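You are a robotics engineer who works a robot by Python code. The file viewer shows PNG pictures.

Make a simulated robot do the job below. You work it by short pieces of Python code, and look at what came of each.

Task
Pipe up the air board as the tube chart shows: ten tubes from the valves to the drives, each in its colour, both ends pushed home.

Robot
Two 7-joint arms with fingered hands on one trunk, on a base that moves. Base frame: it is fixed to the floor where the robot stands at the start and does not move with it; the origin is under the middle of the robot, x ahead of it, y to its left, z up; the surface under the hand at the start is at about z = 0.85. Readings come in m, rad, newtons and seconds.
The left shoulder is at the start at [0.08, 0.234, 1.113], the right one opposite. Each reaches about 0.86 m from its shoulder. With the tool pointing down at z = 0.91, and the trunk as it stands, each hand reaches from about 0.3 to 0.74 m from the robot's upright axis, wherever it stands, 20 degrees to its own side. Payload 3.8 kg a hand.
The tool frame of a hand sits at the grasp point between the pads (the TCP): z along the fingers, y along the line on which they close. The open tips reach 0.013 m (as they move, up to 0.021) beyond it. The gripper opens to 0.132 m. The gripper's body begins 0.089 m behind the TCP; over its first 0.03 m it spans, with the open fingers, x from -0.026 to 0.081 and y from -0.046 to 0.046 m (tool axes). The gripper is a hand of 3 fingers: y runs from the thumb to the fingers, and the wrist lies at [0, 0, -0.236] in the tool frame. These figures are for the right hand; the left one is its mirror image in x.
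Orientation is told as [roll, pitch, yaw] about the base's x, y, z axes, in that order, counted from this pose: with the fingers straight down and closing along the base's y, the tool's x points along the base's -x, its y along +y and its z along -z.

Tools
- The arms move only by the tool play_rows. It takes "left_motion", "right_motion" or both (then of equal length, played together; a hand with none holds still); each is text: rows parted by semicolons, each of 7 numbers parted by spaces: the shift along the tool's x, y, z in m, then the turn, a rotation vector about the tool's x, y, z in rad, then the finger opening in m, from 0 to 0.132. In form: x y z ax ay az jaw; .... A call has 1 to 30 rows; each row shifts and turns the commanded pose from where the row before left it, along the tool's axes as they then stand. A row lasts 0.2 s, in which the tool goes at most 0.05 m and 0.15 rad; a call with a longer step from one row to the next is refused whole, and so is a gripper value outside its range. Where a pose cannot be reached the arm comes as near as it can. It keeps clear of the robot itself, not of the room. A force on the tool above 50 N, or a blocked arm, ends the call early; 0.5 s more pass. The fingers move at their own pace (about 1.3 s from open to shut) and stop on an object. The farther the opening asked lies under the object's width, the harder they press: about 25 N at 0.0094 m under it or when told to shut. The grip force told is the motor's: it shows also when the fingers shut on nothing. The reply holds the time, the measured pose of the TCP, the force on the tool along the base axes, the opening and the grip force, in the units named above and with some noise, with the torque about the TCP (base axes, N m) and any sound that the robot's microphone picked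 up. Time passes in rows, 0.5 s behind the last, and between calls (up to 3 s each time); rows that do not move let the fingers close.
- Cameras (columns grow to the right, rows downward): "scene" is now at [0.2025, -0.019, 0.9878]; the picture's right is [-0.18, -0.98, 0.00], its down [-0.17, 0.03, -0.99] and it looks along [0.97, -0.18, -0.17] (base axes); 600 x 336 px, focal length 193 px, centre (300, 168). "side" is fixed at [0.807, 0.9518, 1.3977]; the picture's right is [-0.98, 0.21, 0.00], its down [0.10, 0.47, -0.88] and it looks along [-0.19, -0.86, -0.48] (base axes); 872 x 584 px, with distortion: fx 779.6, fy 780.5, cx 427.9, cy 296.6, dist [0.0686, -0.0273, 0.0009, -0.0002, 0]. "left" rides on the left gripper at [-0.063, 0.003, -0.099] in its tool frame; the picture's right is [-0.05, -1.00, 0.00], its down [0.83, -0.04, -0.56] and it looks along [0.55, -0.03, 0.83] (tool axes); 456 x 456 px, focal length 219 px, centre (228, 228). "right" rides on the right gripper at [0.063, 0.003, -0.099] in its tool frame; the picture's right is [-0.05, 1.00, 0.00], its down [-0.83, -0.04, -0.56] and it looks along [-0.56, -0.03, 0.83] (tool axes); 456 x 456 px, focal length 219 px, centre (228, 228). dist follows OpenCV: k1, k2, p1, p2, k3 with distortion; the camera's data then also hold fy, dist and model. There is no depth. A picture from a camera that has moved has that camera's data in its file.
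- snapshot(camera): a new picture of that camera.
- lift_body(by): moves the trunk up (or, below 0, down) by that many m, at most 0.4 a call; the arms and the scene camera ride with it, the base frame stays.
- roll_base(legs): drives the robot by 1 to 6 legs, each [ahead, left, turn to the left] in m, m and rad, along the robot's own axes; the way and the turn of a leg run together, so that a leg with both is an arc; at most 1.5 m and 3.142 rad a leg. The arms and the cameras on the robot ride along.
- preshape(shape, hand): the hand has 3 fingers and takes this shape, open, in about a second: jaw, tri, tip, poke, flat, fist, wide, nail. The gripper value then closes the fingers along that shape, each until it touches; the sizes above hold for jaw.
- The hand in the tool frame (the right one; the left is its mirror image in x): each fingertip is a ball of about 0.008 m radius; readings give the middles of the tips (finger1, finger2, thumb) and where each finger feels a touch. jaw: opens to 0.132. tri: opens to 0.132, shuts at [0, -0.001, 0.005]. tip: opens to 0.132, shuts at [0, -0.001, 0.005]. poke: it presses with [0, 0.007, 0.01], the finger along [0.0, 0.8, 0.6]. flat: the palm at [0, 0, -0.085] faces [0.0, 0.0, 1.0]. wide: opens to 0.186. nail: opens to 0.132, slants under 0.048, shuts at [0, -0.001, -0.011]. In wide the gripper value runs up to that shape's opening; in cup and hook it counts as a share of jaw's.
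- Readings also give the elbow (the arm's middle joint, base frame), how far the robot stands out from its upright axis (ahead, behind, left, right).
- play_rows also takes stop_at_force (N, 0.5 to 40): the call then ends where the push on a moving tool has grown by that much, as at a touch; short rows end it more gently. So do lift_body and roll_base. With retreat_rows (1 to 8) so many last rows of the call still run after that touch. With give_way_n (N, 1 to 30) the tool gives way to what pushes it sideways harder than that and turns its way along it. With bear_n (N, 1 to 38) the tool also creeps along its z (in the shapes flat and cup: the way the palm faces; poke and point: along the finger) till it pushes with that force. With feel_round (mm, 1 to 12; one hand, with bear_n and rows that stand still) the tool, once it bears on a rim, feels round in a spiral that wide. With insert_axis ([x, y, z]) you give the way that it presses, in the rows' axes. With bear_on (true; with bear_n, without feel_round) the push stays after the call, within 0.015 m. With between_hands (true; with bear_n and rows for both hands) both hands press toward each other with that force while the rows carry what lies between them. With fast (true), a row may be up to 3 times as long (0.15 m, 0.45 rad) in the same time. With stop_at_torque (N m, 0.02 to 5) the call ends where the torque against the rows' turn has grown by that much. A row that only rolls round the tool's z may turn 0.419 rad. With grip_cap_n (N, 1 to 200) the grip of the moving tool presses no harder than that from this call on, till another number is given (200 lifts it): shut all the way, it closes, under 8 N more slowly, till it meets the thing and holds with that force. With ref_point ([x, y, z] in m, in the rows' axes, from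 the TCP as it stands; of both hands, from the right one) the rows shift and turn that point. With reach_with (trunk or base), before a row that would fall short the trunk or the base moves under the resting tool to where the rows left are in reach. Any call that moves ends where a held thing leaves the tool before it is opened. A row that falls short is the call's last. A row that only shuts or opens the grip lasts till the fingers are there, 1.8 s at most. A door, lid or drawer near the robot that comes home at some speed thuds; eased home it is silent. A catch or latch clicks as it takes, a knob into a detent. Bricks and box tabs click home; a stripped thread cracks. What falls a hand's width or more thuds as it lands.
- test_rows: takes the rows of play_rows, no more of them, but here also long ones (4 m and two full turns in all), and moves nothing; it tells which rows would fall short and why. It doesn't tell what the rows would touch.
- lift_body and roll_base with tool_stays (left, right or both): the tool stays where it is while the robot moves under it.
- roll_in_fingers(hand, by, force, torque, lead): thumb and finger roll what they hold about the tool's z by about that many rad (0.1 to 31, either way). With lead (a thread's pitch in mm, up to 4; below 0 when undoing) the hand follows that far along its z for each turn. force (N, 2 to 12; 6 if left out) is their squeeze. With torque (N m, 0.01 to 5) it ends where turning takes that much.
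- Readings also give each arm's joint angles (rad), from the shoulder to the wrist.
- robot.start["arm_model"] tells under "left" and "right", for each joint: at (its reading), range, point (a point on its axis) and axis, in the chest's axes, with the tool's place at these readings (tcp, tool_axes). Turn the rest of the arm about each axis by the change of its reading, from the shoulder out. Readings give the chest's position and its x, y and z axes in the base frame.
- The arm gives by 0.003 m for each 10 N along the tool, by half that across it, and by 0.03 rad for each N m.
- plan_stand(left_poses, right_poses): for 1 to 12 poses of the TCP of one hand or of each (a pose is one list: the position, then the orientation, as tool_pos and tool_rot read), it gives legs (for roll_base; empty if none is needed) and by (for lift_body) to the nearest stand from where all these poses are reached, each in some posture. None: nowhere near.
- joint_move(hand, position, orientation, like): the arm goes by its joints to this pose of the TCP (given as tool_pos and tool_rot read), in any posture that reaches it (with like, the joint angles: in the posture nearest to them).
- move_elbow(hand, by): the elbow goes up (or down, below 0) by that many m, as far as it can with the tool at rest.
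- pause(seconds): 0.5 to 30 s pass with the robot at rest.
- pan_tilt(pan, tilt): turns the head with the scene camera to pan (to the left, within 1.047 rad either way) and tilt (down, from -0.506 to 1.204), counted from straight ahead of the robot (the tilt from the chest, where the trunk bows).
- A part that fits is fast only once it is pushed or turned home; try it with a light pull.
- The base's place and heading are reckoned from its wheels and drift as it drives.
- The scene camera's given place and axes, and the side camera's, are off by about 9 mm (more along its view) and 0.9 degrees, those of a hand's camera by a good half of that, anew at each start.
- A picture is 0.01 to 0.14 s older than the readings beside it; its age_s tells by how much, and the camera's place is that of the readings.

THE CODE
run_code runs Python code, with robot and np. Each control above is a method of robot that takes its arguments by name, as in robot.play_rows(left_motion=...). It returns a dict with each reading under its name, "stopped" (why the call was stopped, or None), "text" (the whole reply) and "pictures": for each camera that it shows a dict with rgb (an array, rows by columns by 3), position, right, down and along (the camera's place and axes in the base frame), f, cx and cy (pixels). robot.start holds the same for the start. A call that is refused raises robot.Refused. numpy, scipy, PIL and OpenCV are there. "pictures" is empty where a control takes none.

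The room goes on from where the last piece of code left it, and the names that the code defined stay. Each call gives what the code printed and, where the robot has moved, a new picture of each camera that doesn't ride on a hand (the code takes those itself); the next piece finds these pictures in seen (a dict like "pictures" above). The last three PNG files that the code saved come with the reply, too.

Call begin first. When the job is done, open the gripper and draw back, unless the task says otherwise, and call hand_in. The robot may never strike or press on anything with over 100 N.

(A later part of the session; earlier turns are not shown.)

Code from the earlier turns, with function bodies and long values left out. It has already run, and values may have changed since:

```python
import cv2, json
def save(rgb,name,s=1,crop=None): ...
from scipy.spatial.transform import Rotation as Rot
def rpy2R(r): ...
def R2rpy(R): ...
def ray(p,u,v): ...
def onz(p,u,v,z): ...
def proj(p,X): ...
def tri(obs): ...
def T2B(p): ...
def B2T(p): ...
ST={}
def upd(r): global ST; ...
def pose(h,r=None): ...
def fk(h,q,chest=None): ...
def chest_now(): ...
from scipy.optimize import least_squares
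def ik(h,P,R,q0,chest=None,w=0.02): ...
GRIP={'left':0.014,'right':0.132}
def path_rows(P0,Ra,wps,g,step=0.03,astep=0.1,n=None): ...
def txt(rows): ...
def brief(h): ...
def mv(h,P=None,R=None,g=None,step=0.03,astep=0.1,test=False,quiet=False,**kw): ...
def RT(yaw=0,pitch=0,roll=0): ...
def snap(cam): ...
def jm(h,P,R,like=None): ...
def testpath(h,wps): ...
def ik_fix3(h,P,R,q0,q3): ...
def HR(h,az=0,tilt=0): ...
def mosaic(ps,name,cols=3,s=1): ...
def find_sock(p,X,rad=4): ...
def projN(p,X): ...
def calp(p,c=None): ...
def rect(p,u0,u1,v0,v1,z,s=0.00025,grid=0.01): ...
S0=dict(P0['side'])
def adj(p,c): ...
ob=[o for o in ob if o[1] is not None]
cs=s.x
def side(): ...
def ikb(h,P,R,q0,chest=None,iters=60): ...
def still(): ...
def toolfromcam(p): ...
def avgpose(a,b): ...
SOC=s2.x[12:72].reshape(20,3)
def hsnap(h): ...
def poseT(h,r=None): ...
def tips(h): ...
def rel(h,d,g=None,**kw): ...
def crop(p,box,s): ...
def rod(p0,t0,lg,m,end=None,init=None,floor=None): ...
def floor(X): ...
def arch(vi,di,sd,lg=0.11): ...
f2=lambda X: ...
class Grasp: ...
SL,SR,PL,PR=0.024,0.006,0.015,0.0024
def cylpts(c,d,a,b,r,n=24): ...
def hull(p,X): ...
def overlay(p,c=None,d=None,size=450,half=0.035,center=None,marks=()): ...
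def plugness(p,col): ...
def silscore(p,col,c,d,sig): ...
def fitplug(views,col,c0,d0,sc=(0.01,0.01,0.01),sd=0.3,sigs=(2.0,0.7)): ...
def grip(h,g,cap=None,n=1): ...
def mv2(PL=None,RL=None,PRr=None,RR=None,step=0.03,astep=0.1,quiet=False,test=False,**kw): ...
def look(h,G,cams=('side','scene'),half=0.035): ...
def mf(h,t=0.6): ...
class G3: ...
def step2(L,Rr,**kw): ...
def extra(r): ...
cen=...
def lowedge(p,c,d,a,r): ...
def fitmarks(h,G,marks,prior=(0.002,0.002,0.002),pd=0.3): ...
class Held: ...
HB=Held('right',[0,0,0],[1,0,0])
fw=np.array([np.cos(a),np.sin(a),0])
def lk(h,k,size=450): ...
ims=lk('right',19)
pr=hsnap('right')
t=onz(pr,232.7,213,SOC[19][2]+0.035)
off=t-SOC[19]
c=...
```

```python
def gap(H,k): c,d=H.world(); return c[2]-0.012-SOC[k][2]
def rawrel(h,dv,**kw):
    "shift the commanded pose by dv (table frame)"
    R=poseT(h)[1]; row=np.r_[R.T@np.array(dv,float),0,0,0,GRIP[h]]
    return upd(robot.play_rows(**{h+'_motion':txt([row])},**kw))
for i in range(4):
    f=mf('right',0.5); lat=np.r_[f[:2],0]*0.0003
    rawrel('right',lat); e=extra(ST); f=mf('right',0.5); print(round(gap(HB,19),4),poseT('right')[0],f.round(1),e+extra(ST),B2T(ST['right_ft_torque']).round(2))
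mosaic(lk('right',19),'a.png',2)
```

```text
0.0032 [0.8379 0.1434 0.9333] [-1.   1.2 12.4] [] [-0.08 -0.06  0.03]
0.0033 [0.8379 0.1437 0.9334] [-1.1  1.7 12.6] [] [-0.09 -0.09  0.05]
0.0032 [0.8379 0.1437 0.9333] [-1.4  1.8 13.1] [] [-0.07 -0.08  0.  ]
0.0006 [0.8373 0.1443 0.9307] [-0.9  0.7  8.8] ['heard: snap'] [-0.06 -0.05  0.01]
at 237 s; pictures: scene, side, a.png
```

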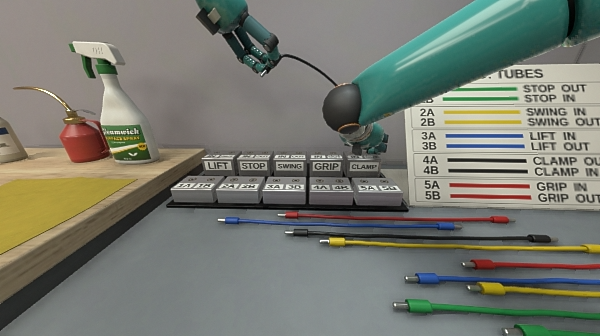

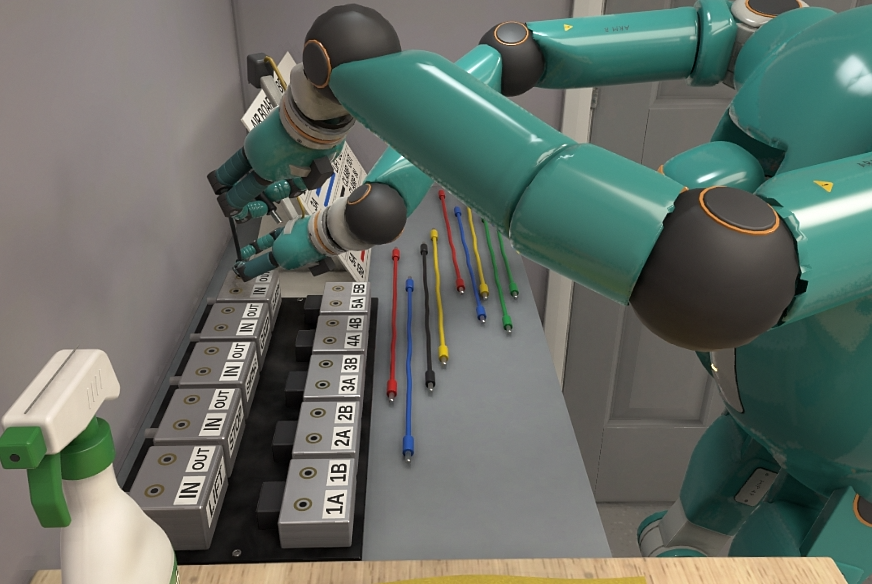

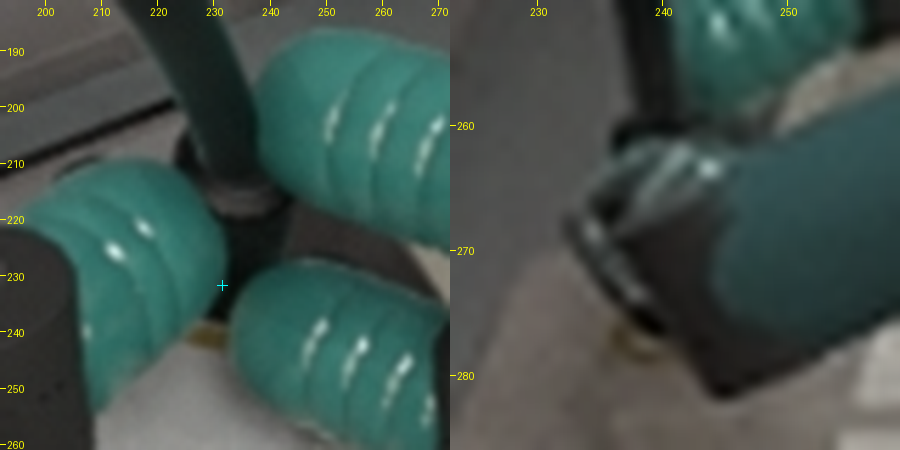

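```python
rawrel('right',[0,0,-0.0015]); print(extra(ST),mf('right').round(1),round(gap(HB,19),4))
for i in range(8):
    rawrel('right',[0,0,0.0015]); e=extra(ST); f=mf('right',0.5); print(round(gap(HB,19),4),f.round(1),e)
    if f[2]<-3: break
rawrel('right',[0,0,-0.0015])
grip('right',0.022,None,2)
P,R=poseT('right'); mv('right',P-R[:,2]*0.03+[0,0,0.005],R,step=0.01)
mosaic(lk('right',19),'a.png',2)
```

```text
[] [-1.2  0.4 11.8] 0.0006
0.0003 [-0.5  1.   8.9] []
0.0003 [-0.4  0.8  6.6] []
0.0009 [-0.1  0.2  5.4] []
0.0009 [0.5 0.3 2.3] []
0.0007 [ 0.3  0.1 -0.2] []
0.0005 [-0.3  1.  -4.9] []
  grip right w 0.0231 gf 0.1 touch None tips [[0.0119, 0.0196, 0.0051], [-0.0121, 0.0191, 0.0052], [-0.0007, -0.02, 0.0043]]
right T-pos [0.8124 0.1544 0.9511] z [ 0.776 -0.4   -0.488] x [ 0.469 -0.152  0.87 ] F [-0.2  0.6  0.5] w 0.0233 gf 0.1 q [1.695, 0.468, -1.787, 1.292, -2.482, 1.353, 0.347] elbow [0.482 0.024 1.197] stop None
at 250 s; pictures: scene, side, a.png
```

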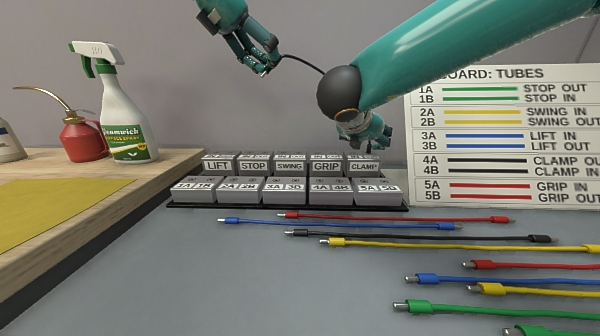

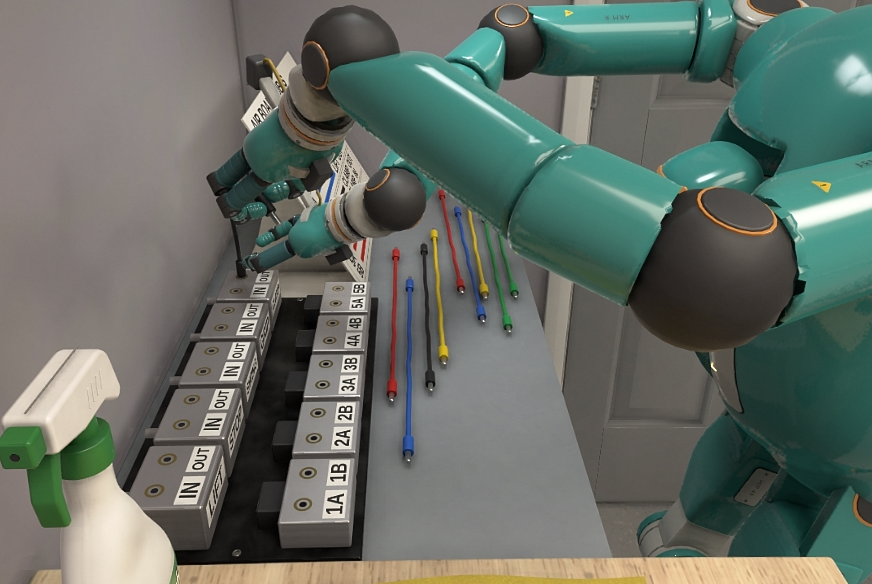

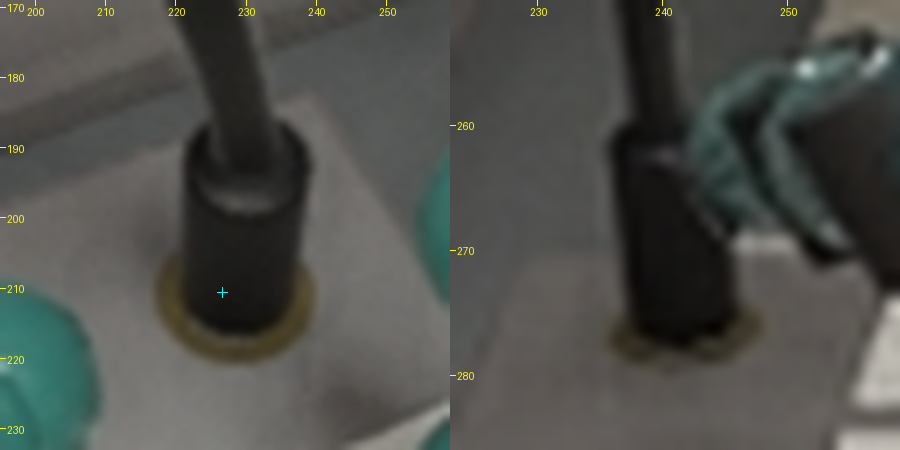

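```python
P,R=poseT('right'); mv('right',P-R[:,2]*0.09+[0,0,0.02],HR('right',-20,45),quiet=True)
mv('right',[0.56,0.06,1.10],HR('right',0,25))
GA=G3('left',90,'nail')
for az in(-45,-35,-25,20,30):
    P,R=GA.pose(SOC[6]+[0,0,0.017],az); print(az,ikb('left',P,R,ST['left_joint angles']))
```

```text
right T-pos [0.5621 0.0595 1.0998] z [ 0.419  0.008 -0.908] x [0.908 0.004 0.419] F [ 0.4 -0.1 -0.2] w 0.0233 gf 0.1 q [1.906, 1.431, -1.4, 2.244, -1.571, 1.358, -0.325] elbow [ 0.33  -0.207  1.318] stop None
-45 (array([ 0.6295,  0.4975, -0.7352,  1.5158, -2.5123, -0.0119, -1.5084]), np.float64(3.4185563560973275e-12), np.float64(2.363341228871549e-11), array([0.3291, 0.6311, 0.9343]))
-35 (array([ 0.4285,  0.1777, -0.4074,  1.5773, -2.5124,  0.1986, -1.9129]), np.float64(4.178428104311049e-09), np.float64(2.8985032092122868e-08), array([0.2683, 0.5512, 0.8806]))
-25 (array([ 0.3094, -0.1852, -0.1546,  1.5992, -2.5747,  0.2863, -2.2748]), np.float64(3.348722978465814e-05), np.float64(0.0002105706278034679), array([0.2208, 0.4478, 0.8723]))
20 (array([ 1.7264, -0.0648, -2.2939,  1.2066, -2.5628,  1.7045,  0.9723]), np.float64(8.057709048724361e-06), np.float64(5.7027655414125467e-05), array([0.4512, 0.3726, 1.1452]))
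30 (array([ 1.6524, -0.1367, -2.2227,  0.9779, -2.4986,  1.7546,  0.8476]), np.float64(1.544707292364864e-05), np.float64(5.6136923707730834e-05), array([0.4376, 0.3584, 1.1188]))
at 256 s; pictures: scene, side
```

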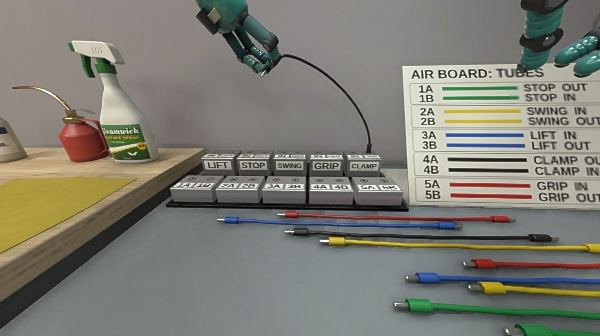

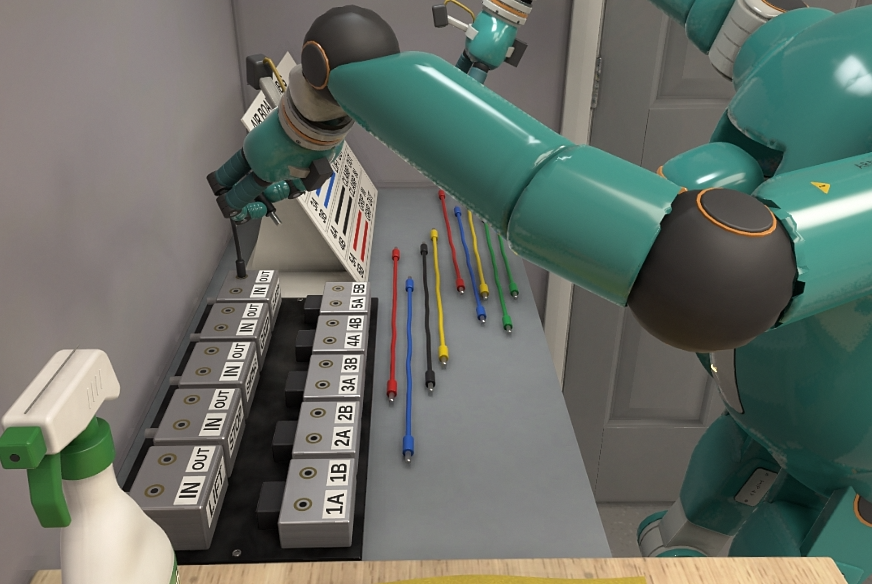

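```python
def HRr(h,az,tilt,roll=0):
    "roll>0 leans the camera side (the tube's exit) to the right"
    return HR(h,az,tilt)@Rot.from_euler('z',roll,degrees=True).as_matrix()
def go(h,wps,**kw):
    t=testpath(h,wps)
    if not t.startswith('every row'): print('TEST:',t); return None
    P0,Ra=poseT(h); rows=path_rows(P0,Ra,[(np.array(p,float),R) for p,R in wps],GRIP[h],kw.pop('step',0.03),kw.pop('astep',0.1))
    for i in range(0,len(rows),30):
        r=upd(robot.play_rows(**{h+'_motion':txt(rows[i:i+30])},**kw)); e=extra(r)
        if e: print('  !',e)
        if r['stopped']: break
    print(brief(h)); return r
print(-HRr('left',0,90,20)[:,0],HRr('right',0,90,20)[:,0])
r=go('left',[([0.70,0.33,1.07],HRr('left',-65,45,15)),([0.70,0.28,0.99],HRr('left',-30,45,35))])
```

```text
[ 0.     -0.342   0.9397] [ 0.     -0.342   0.9397]
left T-pos [0.7003 0.2801 0.9902] z [ 0.612 -0.355 -0.706] x [-0.213  0.786 -0.58 ] F [ 0.  -0.2  0.1] w 0.0024 gf 20.2 q [1.353, 0.77, -1.108, 1.845, -2.323, 1.115, -1.26] elbow [0.456 0.645 1.139] stop None
at 259 s; pictures: scene, side
```

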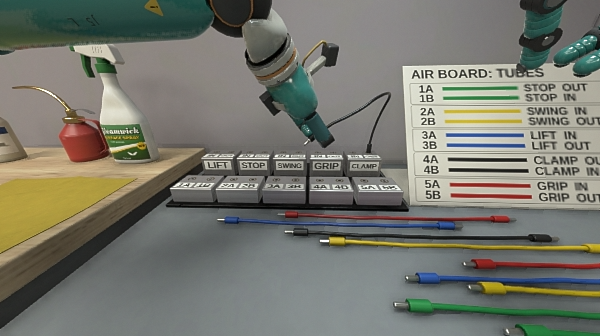

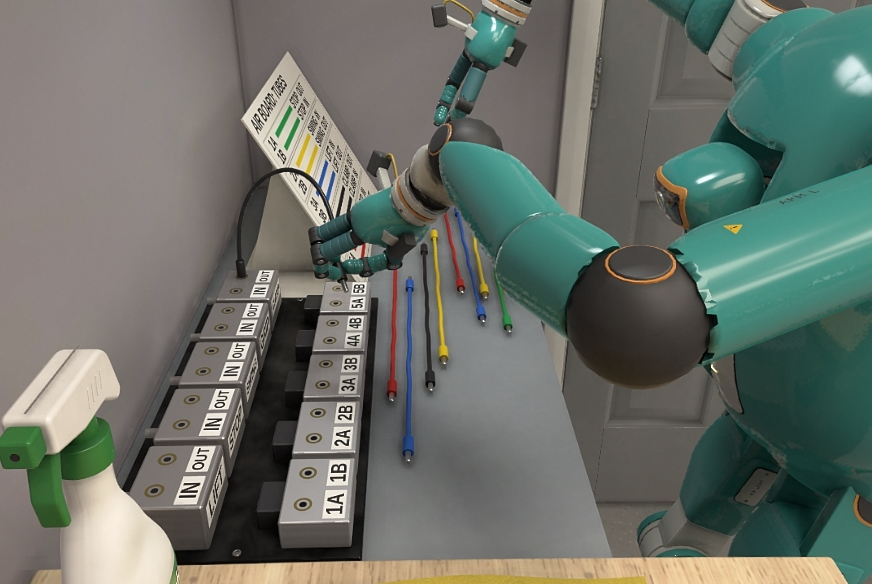

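```python
r=go('left',[([0.70,0.29,0.99],HRr('left',0,48,25)),([0.70,0.285,0.985],HRr('left',20,60,20)),([0.712,0.278,0.97],HRr('left',20,90,0))])
if r:
    pl=hsnap('left'); ps=side(); c=cen('left',GA); d=poseT('left')[1]@GA.d
    mosaic([overlay(pl,c,d,600,0.035,center=c-[0,0,0.01],marks=[SOC[6]]),overlay(ps,c,d,600,0.035,center=c-[0,0,0.015])],'a.png',3); print(ST['left_touch'],ST['left_fingertips'])
```

```text
left T-pos [0.7119 0.2792 0.9699] z [0.939 0.343 0.001] x [ 0.001  0.    -1.   ] F [-0.2  0.9  1.2] w 0.0025 gf 19.7 q [1.724, 0.12, -2.023, 1.419, -2.768, 1.861, 0.784] elbow [0.47  0.419 1.169] stop None
[[-0.0056, 0.0023, -0.0097], [0.009, 0.0035, -0.0071], [0.0025, -0.0064, -0.0068]] [[-0.0121, 0.0065, -0.0116], [0.0117, 0.0089, -0.0106], [0.0001, -0.0119, -0.0118]]
at 263 s; pictures: scene, side, a.png
```

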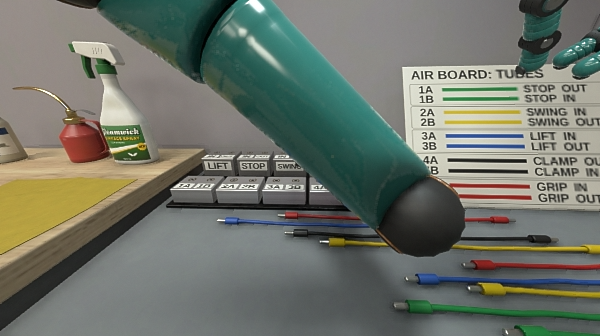

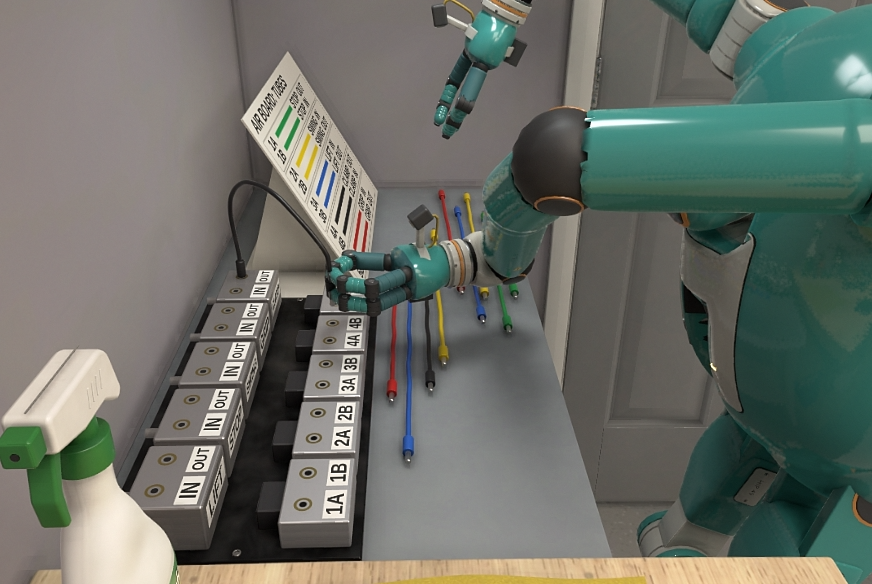

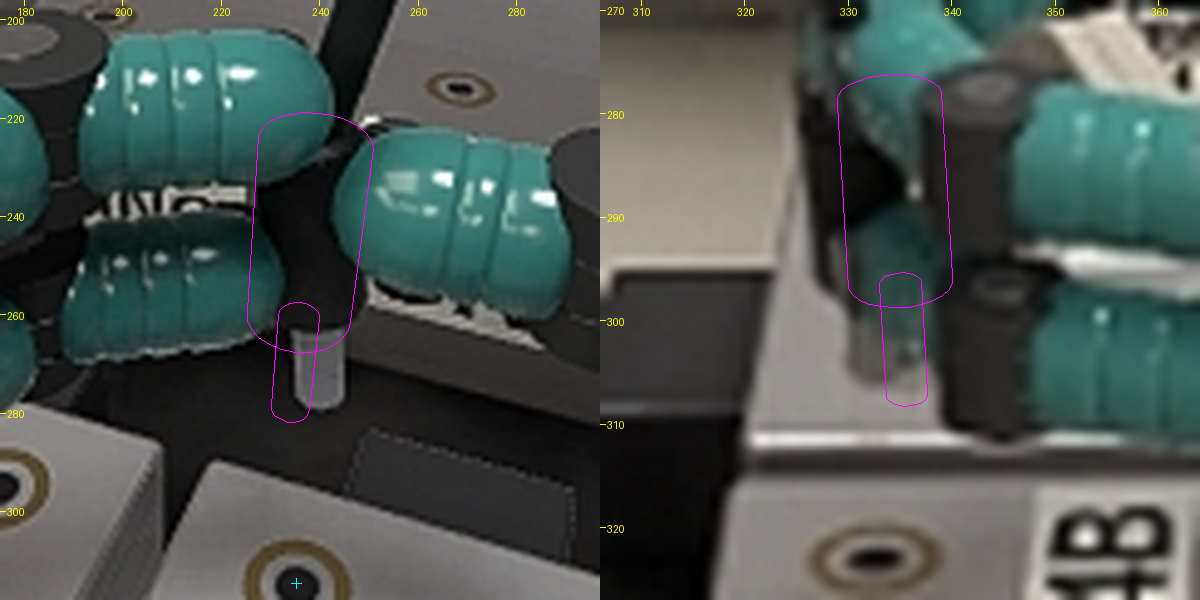

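```python
PR=0.0026
def hulldist(H,pt): return -cv2.pointPolygonTest(H.astype(np.float32)[:,None],(float(pt[0]),float(pt[1])),True)
def sdist(H,pt):
    H=np.asarray(H,float); A=H;B=np.roll(H,-1,0); E=B-A; n=np.c_[E[:,1],-E[:,0]]; n/=np.linalg.norm(n,axis=1)[:,None]+1e-12
    if ((A-H.mean(0))*n).sum()<0: n=-n
    return np.max(((np.array(pt)-A)*n).sum(1))
def hull64(p,X):
    uv=projN(p,X); return uv[cv2.convexHull(uv.astype(np.float32),returnPoints=False)[:,0]]
def fitmarks(h,c0,d0,marks,prior=(0.003,0.002,0.003),pd=0.2):
    P,R=poseT(h); c0=np.array(c0);d0=np.array(d0); w=np.cross(d0,[0,1,0])
    def un(x): d=R@(d0+x[3]*0.05*w+x[4]*0.05*np.array([0,1,0])); return P+R@(c0+x[:3]*0.001),d/np.linalg.norm(d)
    def f(x):
        c,d=un(x); out=[x[:3]*0.001/np.array(prior),x[3:]*0.05/pd]
        for p,kind,u,v,sg in marks:
            if kind=='s': out.append([sdist(hull64(p,cylpts(c,d,-0.011,0.012,SR,48)),(u,v))/sg]); continue
            if kind=='p': out.append([sdist(hull64(p,cylpts(c,d,0.0,0.027,PR,48)),(u,v))/sg]); continue
            uv={'top':lambda:projN(p,c-d*0.012)[0],'tip':lambda:projN(p,c+d*0.027)[0]}[kind]()
            out.append((uv-[u,v])/sg)
        return np.concatenate(out)
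    s=least_squares(f,np.zeros(5)); c,d=un(s.x); print('c',c,'d',d,'tool c',R.T@(c-P),'tool d',R.T@d,'res',s.fun.round(1)); return c,d
c1,d1=fitmarks('left',[0.005,-0.002,-0.006],[1,0,0],[(pl,'s',239,263,.5),(pl,'s',226,236.5,.5),(pl,'s',249,255,.5),(pl,'p',240,279.3,.5),(pl,'p',235,270,.5),(pl,'p',245,270,.5),(ps,'s',326.2,285,.5),(ps,'s',327.5,295,.5),(ps,'p',329.8,302,.5),(ps,'p',332,306.3,.5)])
HA=Held('left',[0,0,0],[1,0,0]); HA.setworld(c1,d1)
mosaic([overlay(pl,c1,d1,500,0.035,center=c-[0,0,0.01],marks=[SOC[6]]),overlay(ps,c1,d1,500,0.035,center=c-[0,0,0.015])],'a.png',3)
for az in(15,20,25): print(ikb('left',*HA.pose(SOC[6]+[0,0,0.016],az),ST['left_joint angles']))
```

```text
c [0.7063 0.276  0.9652] d [-0.0067 -0.1607 -0.987 ] tool c [ 0.0047 -0.001  -0.0064] tool d [ 0.9869 -0.1487 -0.0625] res [-0.1  0.5 -0.1 -0.3 -0.8 -0.3 -0.  -0.1  0.7  1.4  1.3 -0.1 -0.7  1.9 -0.7]
(array([ 1.7318, -0.0744, -2.3659,  1.2541, -2.6217,  1.7144,  0.8928]), np.float64(1.5426461039112348e-05), np.float64(0.00010961197934361967), array([0.4492, 0.3722, 1.1481]))
(array([ 1.6966, -0.0986, -2.3213,  1.1602, -2.5851,  1.7412,  0.826 ]), np.float64(1.2452072232287458e-05), np.float64(8.704447001145138e-05), array([0.4446, 0.3678, 1.1361]))
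(array([ 1.6578, -0.1303, -2.2816,  1.0494, -2.5567,  1.7645,  0.7584]), np.float64(1.4853624498440783e-05), np.float64(7.70721463971475e-05), array([0.4382, 0.3619, 1.1229]))
at 263 s; pictures: a.png
```

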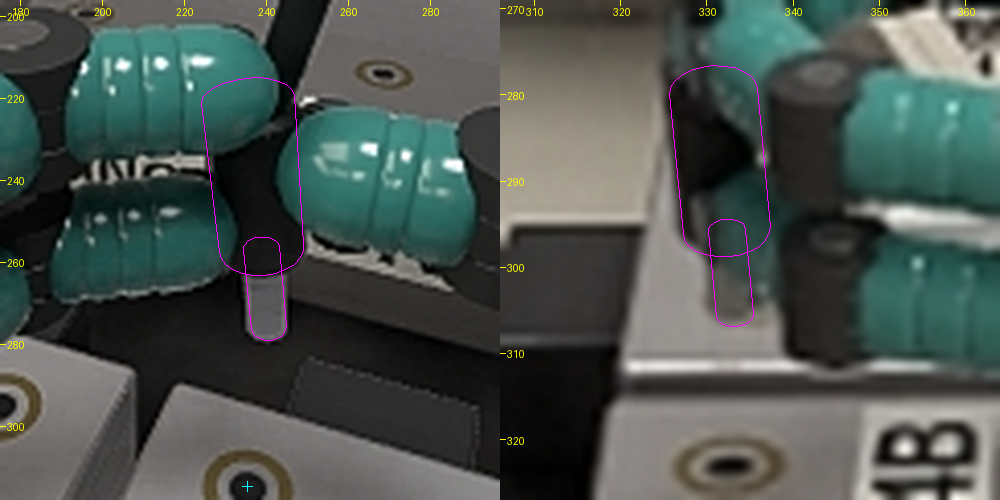

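```python
def tippose(H,tip,az,dz=0.0):
    "pose with the pin's tip at `tip`; dz: extra steepness of the hand (rad) beyond an upright plug"
    a=np.radians(az); fw=np.array([np.cos(a),np.sin(a),0]); d=np.array([0,0,-1.])-fw*dz; d/=np.linalg.norm(d)
    return H.pose(np.array(tip)-d*0.027,az,d)
P,R=tippose(HA,SOC[6]+[0,0,0.012],18,0.07); print(R[:,2]); r=go('left',[(P,R)],step=0.015,grip_cap_n=10)
P,R=tippose(HA,SOC[6]+[0,0,0.003],18,0.07); mv('left',P,R,step=0.01)
pl=hsnap('left'); ps=side(); c,d=HA.world()
mosaic([overlay(pl,c,d,600,0.03,center=c-[0,0,0.015],marks=[SOC[6]]),overlay(ps,c,d,600,0.03,center=c-[0,0,0.015],marks=[SOC[6]])],'a.png',3); print(ST['left_touch'])
```

```text
[ 0.951   0.309  -0.0073]
left T-pos [0.7211 0.2749 0.9347] z [ 0.952  0.306 -0.002] x [-0.049  0.147 -0.988] F [-0.  -0.3 -0.3] w 0.002 gf 10.1 q [1.73, 0.038, -2.168, 1.325, -2.697, 1.758, 0.74] elbow [0.463 0.4   1.161] stop None
left T-pos [0.719  0.2761 0.9248] z [ 0.95   0.313 -0.01 ] x [-0.055  0.136 -0.989] F [0.5 0.2 0.9] w 0.0018 gf 10.2 q [1.721, 0.014, -2.194, 1.299, -2.669, 1.742, 0.768] elbow [0.46  0.391 1.155] stop None
[[-0.0064, 0.0028, -0.0087], [0.0113, 0.0043, -0.0087], [0.0017, -0.0055, -0.0068]]
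at 265 s; pictures: scene, side, a.png
```

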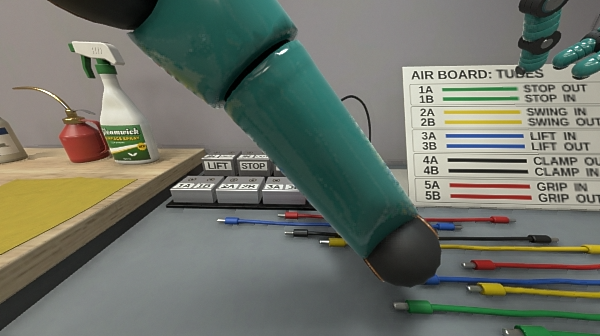

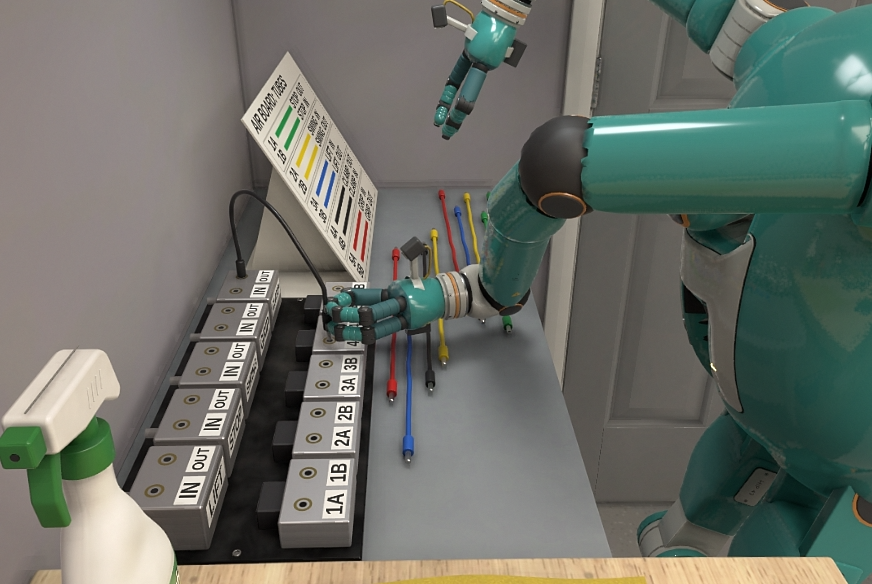

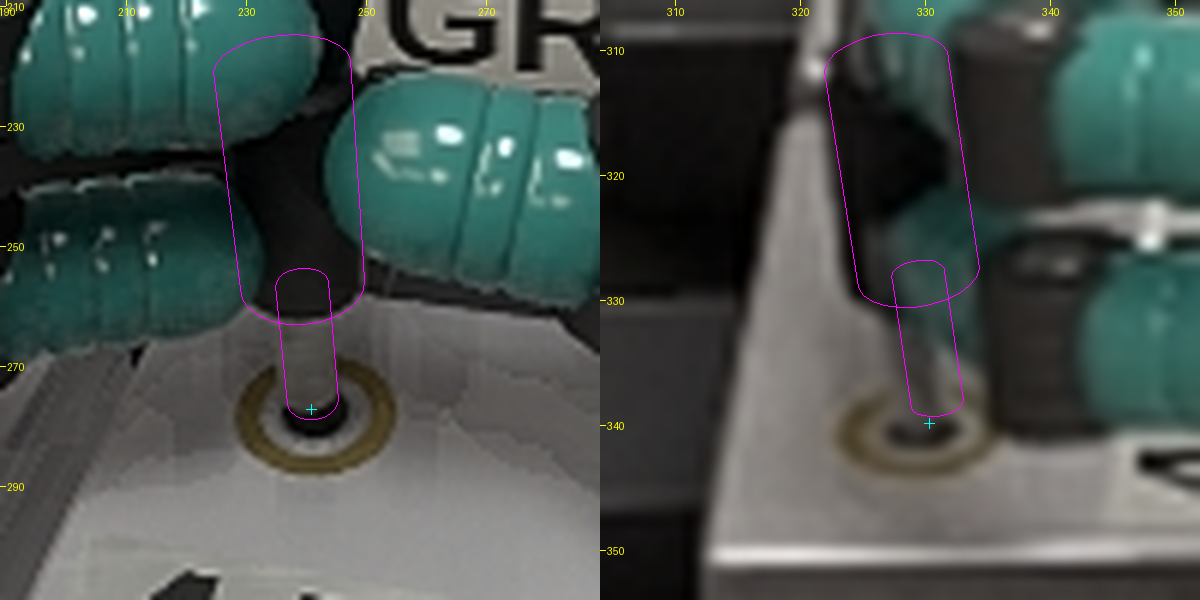

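```python
s=least_squares(lambda c:np.r_[np.concatenate([projN(adj(S0,c),SOC[k])[0]-uv for k,uv in ob])/0.15,c/0.01],cs); cs=s.x; SIDE=adj(S0,cs); print(cs)
r=rel('left',[0,0,-0.011],step=0.001,stop_at_force=3); print(gap(HA,6),ST['left_touch'])
mosaic(lk('left',6),'a.png',2)
```

```text
[ 0.0013 -0.0026  0.0021  0.0023 -0.002  -0.0067]
  ! ["stopped in row 9 (left hand): the force on the tool changed by as much as was asked; the commanded pose now lies on the row's line, as far along as the tool got"]
left T-pos [0.7185 0.2751 0.9207] z [ 0.95   0.312 -0.01 ] x [-0.055  0.135 -0.989] F [-0.   0.6  0.2] w 0.0012 gf 9.4 q [1.751, -0.016, -2.246, 1.292, -2.609, 1.723, 0.812] elbow [0.462 0.38  1.159] stop stopped in row 9 (left hand): the force on the tool changed by as much as was asked; the commanded pose now lies on the row's line, as far along as the tool got
0.012998311310166044 [[-0.0067, 0.0031, -0.008], [0.0102, 0.004, -0.0065], [0.0027, -0.0067, -0.0062]]
at 267 s; pictures: scene, side, a.png
```

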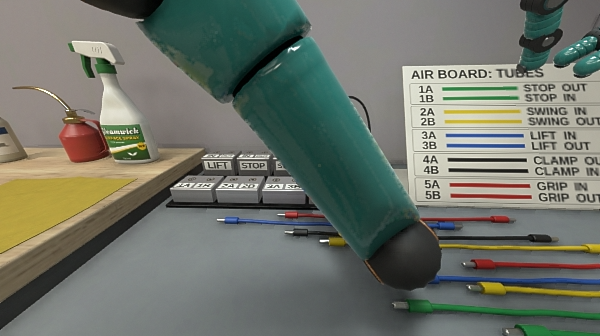

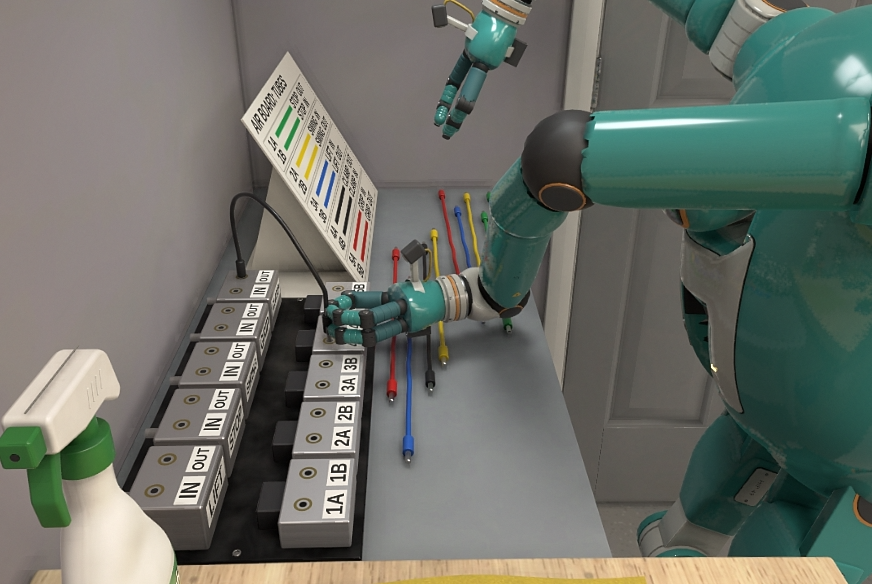

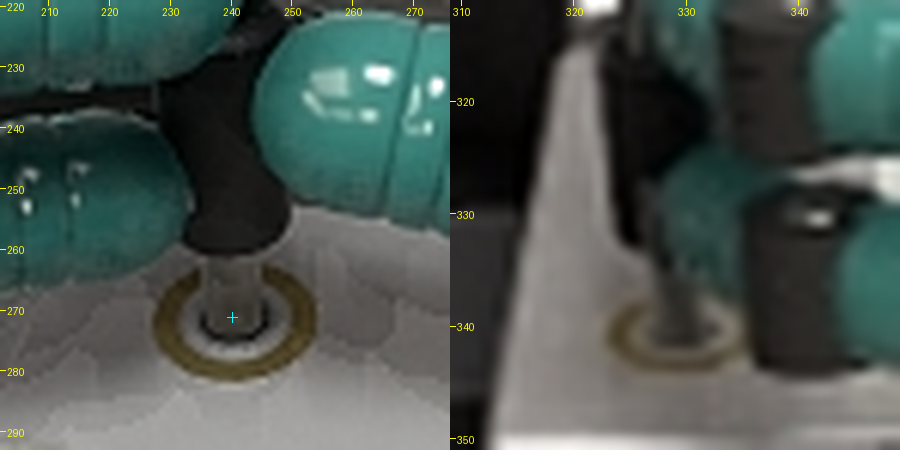

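```python
def heard(r): return [l for l in r['text'].split('\n') if l.startswith('heard')]
def stepf(h,dv,**kw):
    R=poseT(h)[1]; rows=[np.r_[R.T@np.array(dv,float),0,0,0,GRIP[h]]]+[np.r_[np.zeros(6),GRIP[h]]]*2
    r=upd(robot.play_rows(**{h+'_motion':txt(rows)},**kw)); return B2T(r[h+'_mean force']),heard(r)
def push(H,k,fmax=20,nmax=16,cap=20,verbose=True):
    h=H.h; f,_=stepf(h,[0,0,0],grip_cap_n=cap); snapd=False; over=0
    for i in range(nmax):
        dz=-0.0025 if f[2]<fmax-4 else (-0.001 if f[2]<fmax else 0)
        f,hd=stepf(h,np.r_[np.clip(f[:2]*0.0003,-0.0015,0.0015),dz]); 
        if verbose: print('  gap %.4f'%gap(H,k),f.round(1),hd,ST.get(h+'_touch'))
        if hd: snapd=any('snap' in x for x in hd)
        if snapd or not ST.get(h+'_touch'): break
        over+=f[2]>fmax
        if over>=3: break
    return snapd,f
ok,f=push(HA,6)
mosaic(lk('left',6),'a.png',2)
```

```text
gap 0.0118 [-0.  -1.3  1.3] [] [[-0.0062, 0.0028, -0.009], [0.0089, 0.004, -0.0058], [0.003, -0.0069, -0.0064]]
  gap 0.0100 [-0.  -1.3  4.1] [] [[-0.0059, 0.0023, -0.0086], [0.009, 0.0038, -0.0058], [0.0036, -0.0054, -0.0056]]
  gap 0.0070 [-0.6 -1.3  4.2] [] [[-0.0059, 0.0033, -0.0084], [0.0092, 0.0042, -0.0056], [0.0034, -0.0055, -0.0058]]
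  gap 0.0064 [-0.3 -1.2  5.2] [] [[-0.0053, 0.0028, -0.0095], [0.0091, 0.004, -0.0059], [0.0031, -0.0062, -0.0055]]
  gap 0.0046 [-0.6 -1.  10.3] [] [[-0.0052, 0.0037, -0.0087], [0.0083, 0.0043, -0.0062], [0.0036, -0.0055, -0.0068]]
  gap 0.0040 [-2.   0.9 12.6] [] [[-0.0065, 0.0033, -0.0098], [0.009, 0.0046, -0.0058], [0.0026, -0.0067, -0.006]]
  gap 0.0003 [-1.1 -0.5 11. ] ['heard: snap'] [[-0.0068, 0.003, -0.0084], [0.0104, 0.0044, -0.0055], [0.0032, -0.0058, -0.0055]]
at 273 s; pictures: scene, side, a.png
```

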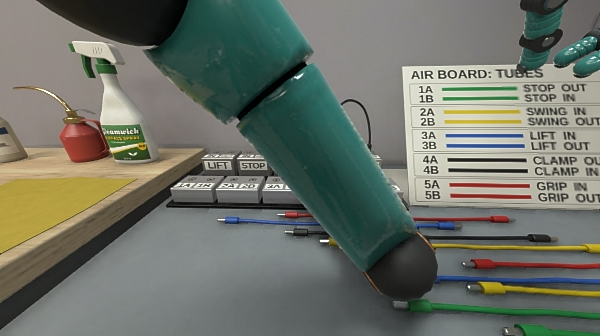

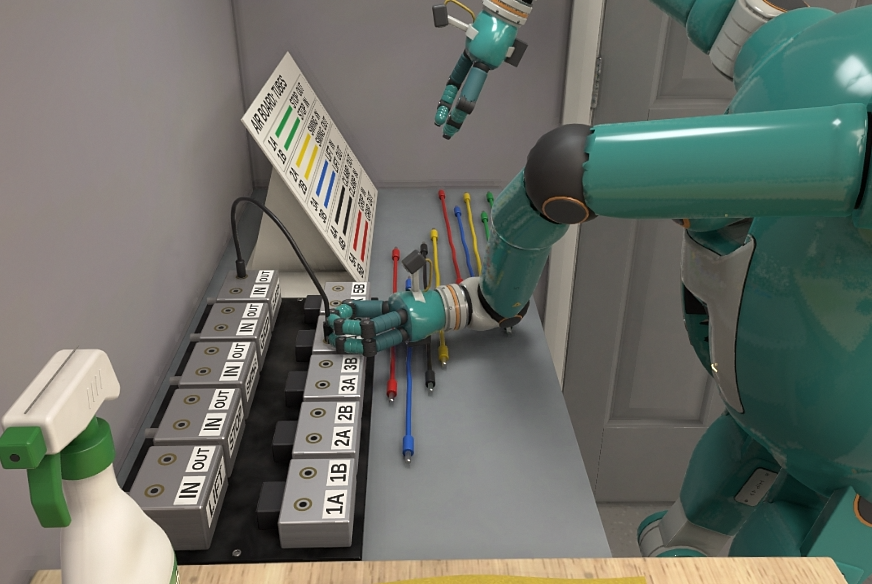

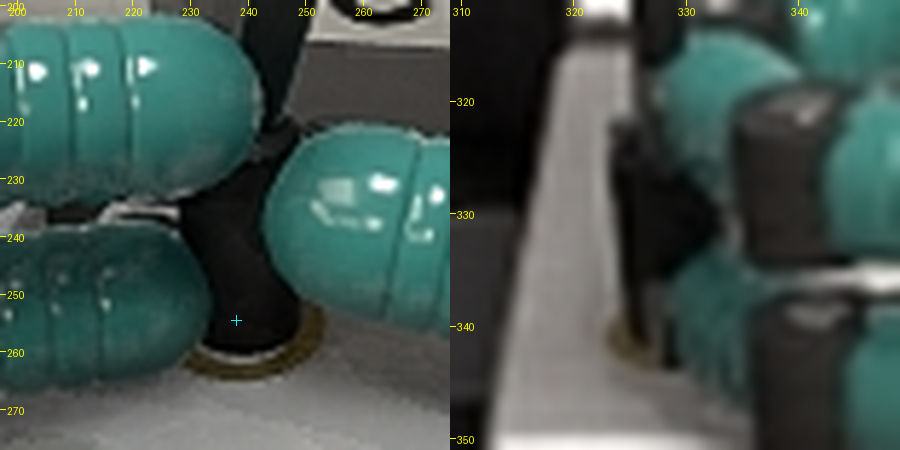

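```python
def pulltest(H,k,f=None):
    h=H.h; g0=gap(H,k)
    if f is None: f,_=stepf(h,[0,0,0])
    for i in range(10):
        dz=float(np.clip((f[2]+3.5)*0.0004,0.001,0.004)); f,hd=stepf(h,np.r_[f[:2]*0.0003,dz])
        if hd: print('  HEARD',hd)
        if f[2]<-3 or gap(H,k)-g0>0.004: break
    print('  pull',f.round(1),'rise %.4f'%(gap(H,k)-g0)); ok=f[2]<-3 and gap(H,k)-g0<0.003
    stepf(h,[0,0,f[2]*0.0004]); return ok
def release(h,g=0.02,back=0.035,up=0.006):
    GRIP[h]=g; upd(robot.play_rows(**{h+'_motion':'; '.join(['0 0 0 0 0 0 %.4f'%g]*2)}))
    P,R=poseT(h); return mv(h,P-R[:,2]*back+[0,0,up],R,step=0.01,stop_at_force=5)
print(pulltest(HA,6,f))
release('left')
ims=lk('left',6)
P,R=poseT('left'); r=go('left',[(P+[-0.03,0,0.05],HR('left',18,70)),([0.62,0.36,1.05],HR('left',0,35))])
mosaic(ims+[hsnap('left')['rgb']],'a.png',3)
```

```text
pull [ 0.7  0.6 -5.2] rise 0.0009
True
left T-pos [0.6838 0.264  0.9135] z [ 0.951  0.31  -0.013] x [-0.057  0.135 -0.989] F [-0.3  0.1 -0.2] w 0.0195 gf 0.1 q [1.773, -0.077, -2.265, 1.354, -2.538, 1.792, 0.874] elbow [0.448 0.369 1.157] stop None
left T-pos [0.6201 0.3589 1.0497] z [ 0.572 -0.005 -0.82 ] x [-0.82   0.    -0.572] F [ 0.1 -0.7  0.5] w 0.0195 gf 0.1 q [2.135, 0.937, -1.801, 2.108, -1.881, 1.14, 0.161] elbow [0.423 0.628 1.361] stop None
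at 281 s; pictures: scene, side, a.png
```

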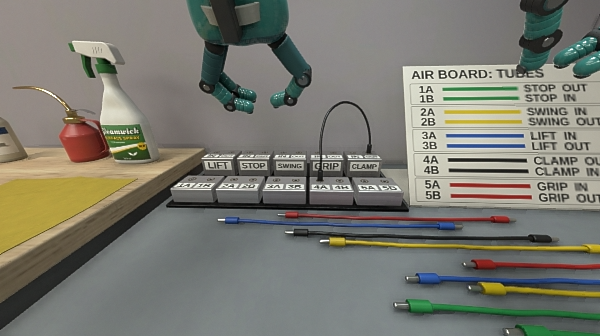

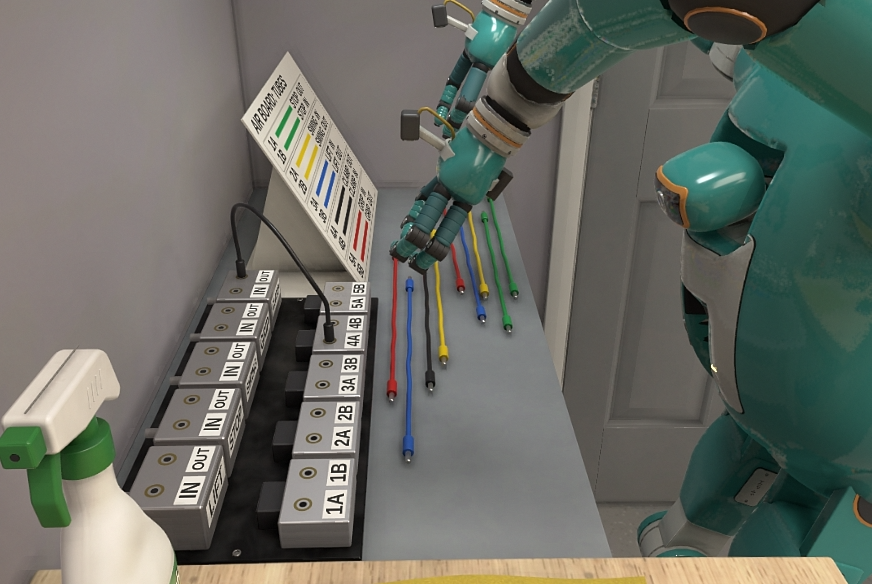

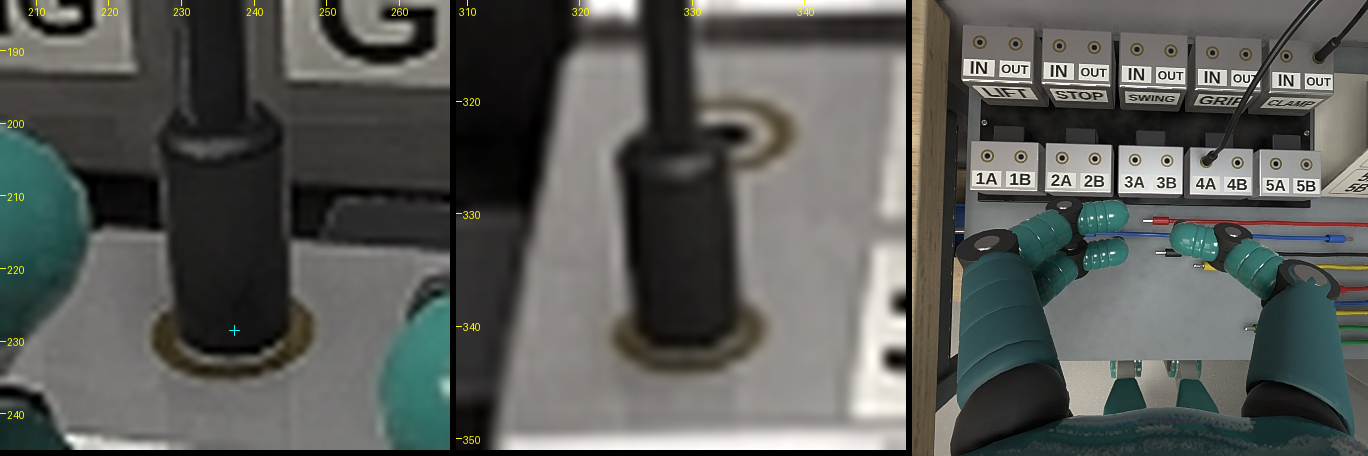

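```python
def chest_at(du,dv,dpsi):
    cp,cR=chest_now(); b=np.r_[ST['robot x, y, heading'][:2],0]; Rz=Rot.from_euler('z',dpsi,degrees=True).as_matrix()
    return b+Rz@(cp-b)+T2B([du,dv,0]),Rz@cR
def chk(h,P,R,q0,ch):
    q,e1,e2,el=ikb(h,P,R,q0,ch,80); return ('OK ' if e1<0.002 and e2<0.01 else 'no ')+str(q.round(2))+str(el.round(2))
GB65=G3('right',65); GAj=G3('left',90)
for st in[(0,0,0),(0.04,0,15),(0.04,0.04,25)]:
    ch=chest_at(*st); print(st)
    for k,az in[(18,-50),(17,-50),(16,-45),(16,-25)]: print('  R',k,az,chk('right',*GB65.pose(SOC[k]+[0,0,0.017],az),[1.7,0.3,-1.9,1.0,-2.4,1.5,0.4],ch))
    for k,az in[(7,20),(8,0),(9,0)]: print('  L',k,az,chk('left',*GAj.pose(SOC[k]+[0,0,0.017],az),[1.73,0,-2.25,1.3,-2.6,1.7,0.85],ch))
GBl=G3('left',65); GAr=G3('right',90)
for st in[(0,0,0),(0,-0.05,0),(0.02,0.04,10)]:
    ch=chest_at(*st); print(st)
    for k,az in[(15,-55),(13,-55),(12,-50),(11,-35),(10,-25)]: print('  L',k,az,chk('left',*GBl.pose(SOC[k]+[0,0,0.017],az),[1.3,1.0,-1.2,1.3,-2.0,0.5,-1.2],ch))
    for k,az in[(5,-12),(4,0),(3,-10),(2,-15),(1,0),(0,5)]: print('  R',k,az,chk('right',*GAr.pose(SOC[k]+[0,0,0.017],az),[1.73,0,-2.25,1.3,-2.6,1.7,0.85],ch))
```

```text
(0, 0, 0)
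  R 18 -50 no [ 1.62 -0.04 -1.8   0.4  -2.35  1.43  0.32][0.42 0.2  1.11]
  R 17 -50 no [ 1.65 -0.11 -1.79  0.4  -2.35  1.48  0.34][0.41 0.22 1.11]
  R 16 -45 no [ 1.66 -0.15 -1.79  0.4  -2.36  1.45  0.33][0.4  0.24 1.11]
  R 16 -25 OK [ 1.66 -0.01 -1.83  0.65 -2.44  1.22  0.31][0.45 0.16 1.14]
  L 7 20 OK [ 1.69 -0.18 -2.24  1.06 -2.56  1.71  0.88][0.43 0.35 1.13]
  L 8 0 OK [ 1.8  -0.17 -2.37  1.24 -2.7   1.53  1.04][0.44 0.34 1.16]
  L 9 0 OK [ 1.75 -0.25 -2.33  1.05 -2.69  1.48  0.93][0.42 0.32 1.14]
(0.04, 0, 15)
  R 18 -50 OK [ 1.7   0.43 -1.98  1.12 -2.14  1.66  0.73][0.57 0.13 1.19]
  R 17 -50 OK [ 1.69  0.26 -1.95  0.89 -2.12  1.66  0.65][0.56 0.18 1.17]
  R 16 -45 OK [ 1.65  0.19 -1.85  0.82 -2.24  1.66  0.57][0.55 0.2  1.15]
  R 16 -25 OK [ 1.69  0.46 -1.89  1.34 -2.44  1.55  0.64][0.58 0.12 1.19]
  L 7 20 no [ 1.71 -0.4  -2.22  0.96 -2.63  1.65  0.82][0.41 0.35 1.12]
  L 8 0 OK [ 1.85 -0.39 -2.33  1.15 -2.76  1.47  0.99][0.42 0.35 1.15]
  L 9 0 no [ 1.78 -0.4  -2.29  0.97 -2.76  1.42  0.89][0.41 0.35 1.13]
(0.04, 0.04, 25)
  R 18 -50 OK [ 1.73  0.77 -2.11  1.47 -2.1   1.66  0.93][0.62 0.14 1.23]
  R 17 -50 OK [ 1.75  0.62 -2.12  1.33 -2.01  1.66  0.9 ][0.61 0.19 1.22]
  R 16 -45 OK [ 1.75  0.55 -2.08  1.3  -2.06  1.66  0.86][0.61 0.21 1.21]
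  R 16 -25 OK [ 1.66  0.79 -1.95  1.66 -2.46  1.63  0.79][0.62 0.13 1.21]
  L 7 20 no [ 1.67 -0.4  -2.2   0.71 -2.7   1.54  0.69][0.39 0.44 1.11]
  L 8 0 no [ 1.8  -0.4  -2.27  0.91 -2.82  1.35  0.87][0.4  0.43 1.14]
  L 9 0 no [ 1.76 -0.4  -2.25  0.79 -2.81  1.33  0.79][0.4  0.43 1.13]
(0, 0, 0)
  L 15 -55 OK [ 1.15  0.62 -0.9   0.96 -1.12  0.57 -2.57][0.44 0.62 1.07]
  L 13 -55 OK [ 1.02  0.65 -0.56  0.91 -1.25  0.82 -2.69][0.42 0.65 1.05]
  L 12 -50 OK [ 1.    0.78 -0.7   0.99 -1.11  0.7  -2.66][0.41 0.68 1.06]
  L 11 -35 OK [ 1.01  1.   -0.97  1.25 -1.2   0.31 -2.25][0.38 0.73 1.09]
  L 10 -25 OK [ 1.12  1.13 -1.26  1.35 -1.97  0.1  -1.24][0.38 0.75 1.13]
  R 5 -12 OK [ 1.75 -0.14 -2.3   1.21 -2.62  1.66  0.98][0.44 0.2  1.15]
  R 4 0 OK [ 1.81 -0.17 -2.38  1.26 -2.71  1.54  1.05][0.43 0.21 1.16]
  R 3 -10 OK [ 1.65 -0.37 -2.26  0.77 -2.63  1.51  0.76][0.39 0.25 1.1 ]
  R 2 -15 no [ 1.32 -0.4  -2.35  0.03 -2.65  1.31  0.47][0.36 0.23 1.02]
  R 1 0 no [ 1.49 -0.4  -2.33  0.31 -2.71  1.22  0.62][0.38 0.24 1.07]
  R 0 5 no [-1.15 -0.4  -2.57  0.03 -2.86 -2.01  3.  ][-0.12  0.23  1.09]
(0, -0.05, 0)
  L 15 -55 OK [ 1.1   0.67 -0.8   0.94 -1.11  0.67 -2.65][0.43 0.59 1.06]
  L 13 -55 OK [ 0.98  0.62 -0.32  0.82 -1.38  1.   -2.77][0.42 0.6  1.04]
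  L 12 -50 OK [ 0.93  0.71 -0.36  0.88 -1.32  0.92 -2.73][0.4  0.63 1.04]
  L 11 -35 OK [ 0.93  1.   -0.81  1.15 -1.07  0.45 -2.48][0.37 0.69 1.08]
  L 10 -25 OK [ 0.94  1.11 -0.94  1.25 -1.26  0.25 -2.12][0.35 0.71 1.1 ]
  R 5 -12 OK [ 1.7  -0.26 -2.26  0.98 -2.62  1.6   0.85][0.42 0.18 1.12]
  R 4 0 OK [ 1.75 -0.27 -2.33  1.05 -2.7   1.48  0.93][0.42 0.18 1.14]
  R 3 -10 no [ 1.46 -0.4  -2.29  0.25 -2.66  1.33  0.57][0.38 0.19 1.07]
  R 2 -15 no [ 1.44 -0.4  -2.28  0.1  -2.63  1.39  0.45][0.38 0.2  1.08]
  R 1 0 no [ 1.42 -0.4  -2.35  0.1  -2.7   1.16  0.51][0.38 0.2  1.07]
  R 0 5 no [ 1.44 -0.4  -2.36  0.1  -2.71  1.1   0.51][0.38 0.2  1.08]
(0.02, 0.04, 10)
  L 15 -55 OK [ 1.29  0.3  -0.94  0.73 -1.13  0.61 -2.65][0.44 0.61 1.07]
  L 13 -55 OK [ 1.17  0.38 -0.6   0.75 -1.34  0.83 -2.72][0.42 0.64 1.05]
  L 12 -50 OK [ 1.16  0.54 -0.81  0.87 -1.16  0.69 -2.66][0.41 0.69 1.06]
  L 11 -35 OK [ 1.2   0.76 -1.15  1.17 -1.28  0.28 -2.15][0.39 0.74 1.09]
  L 10 -25 OK [ 1.22  0.85 -1.25  1.28 -2.08  0.19 -1.21][0.37 0.76 1.11]
  R 5 -12 OK [ 1.78  0.07 -2.37  1.57 -2.54  1.84  1.19][0.51 0.24 1.17]
  R 4 0 OK [ 1.83  0.02 -2.45  1.6  -2.65  1.75  1.24][0.5  0.26 1.18]
  R 3 -10 OK [ 1.74 -0.1  -2.28  1.27 -2.54  1.77  1.  ][0.48 0.28 1.15]
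  R 2 -15 OK [ 1.65 -0.24 -2.2   0.93 -2.54  1.74  0.81][0.44 0.31 1.11]
  R 1 0 OK [ 1.72 -0.24 -2.28  1.02 -2.63  1.59  0.88][0.44 0.31 1.13]
  R 0 5 OK [ 1.69 -0.31 -2.3   0.89 -2.67  1.47  0.84][0.43 0.32 1.12]
at 281 s; pictures: none, as the robot has not moved
```

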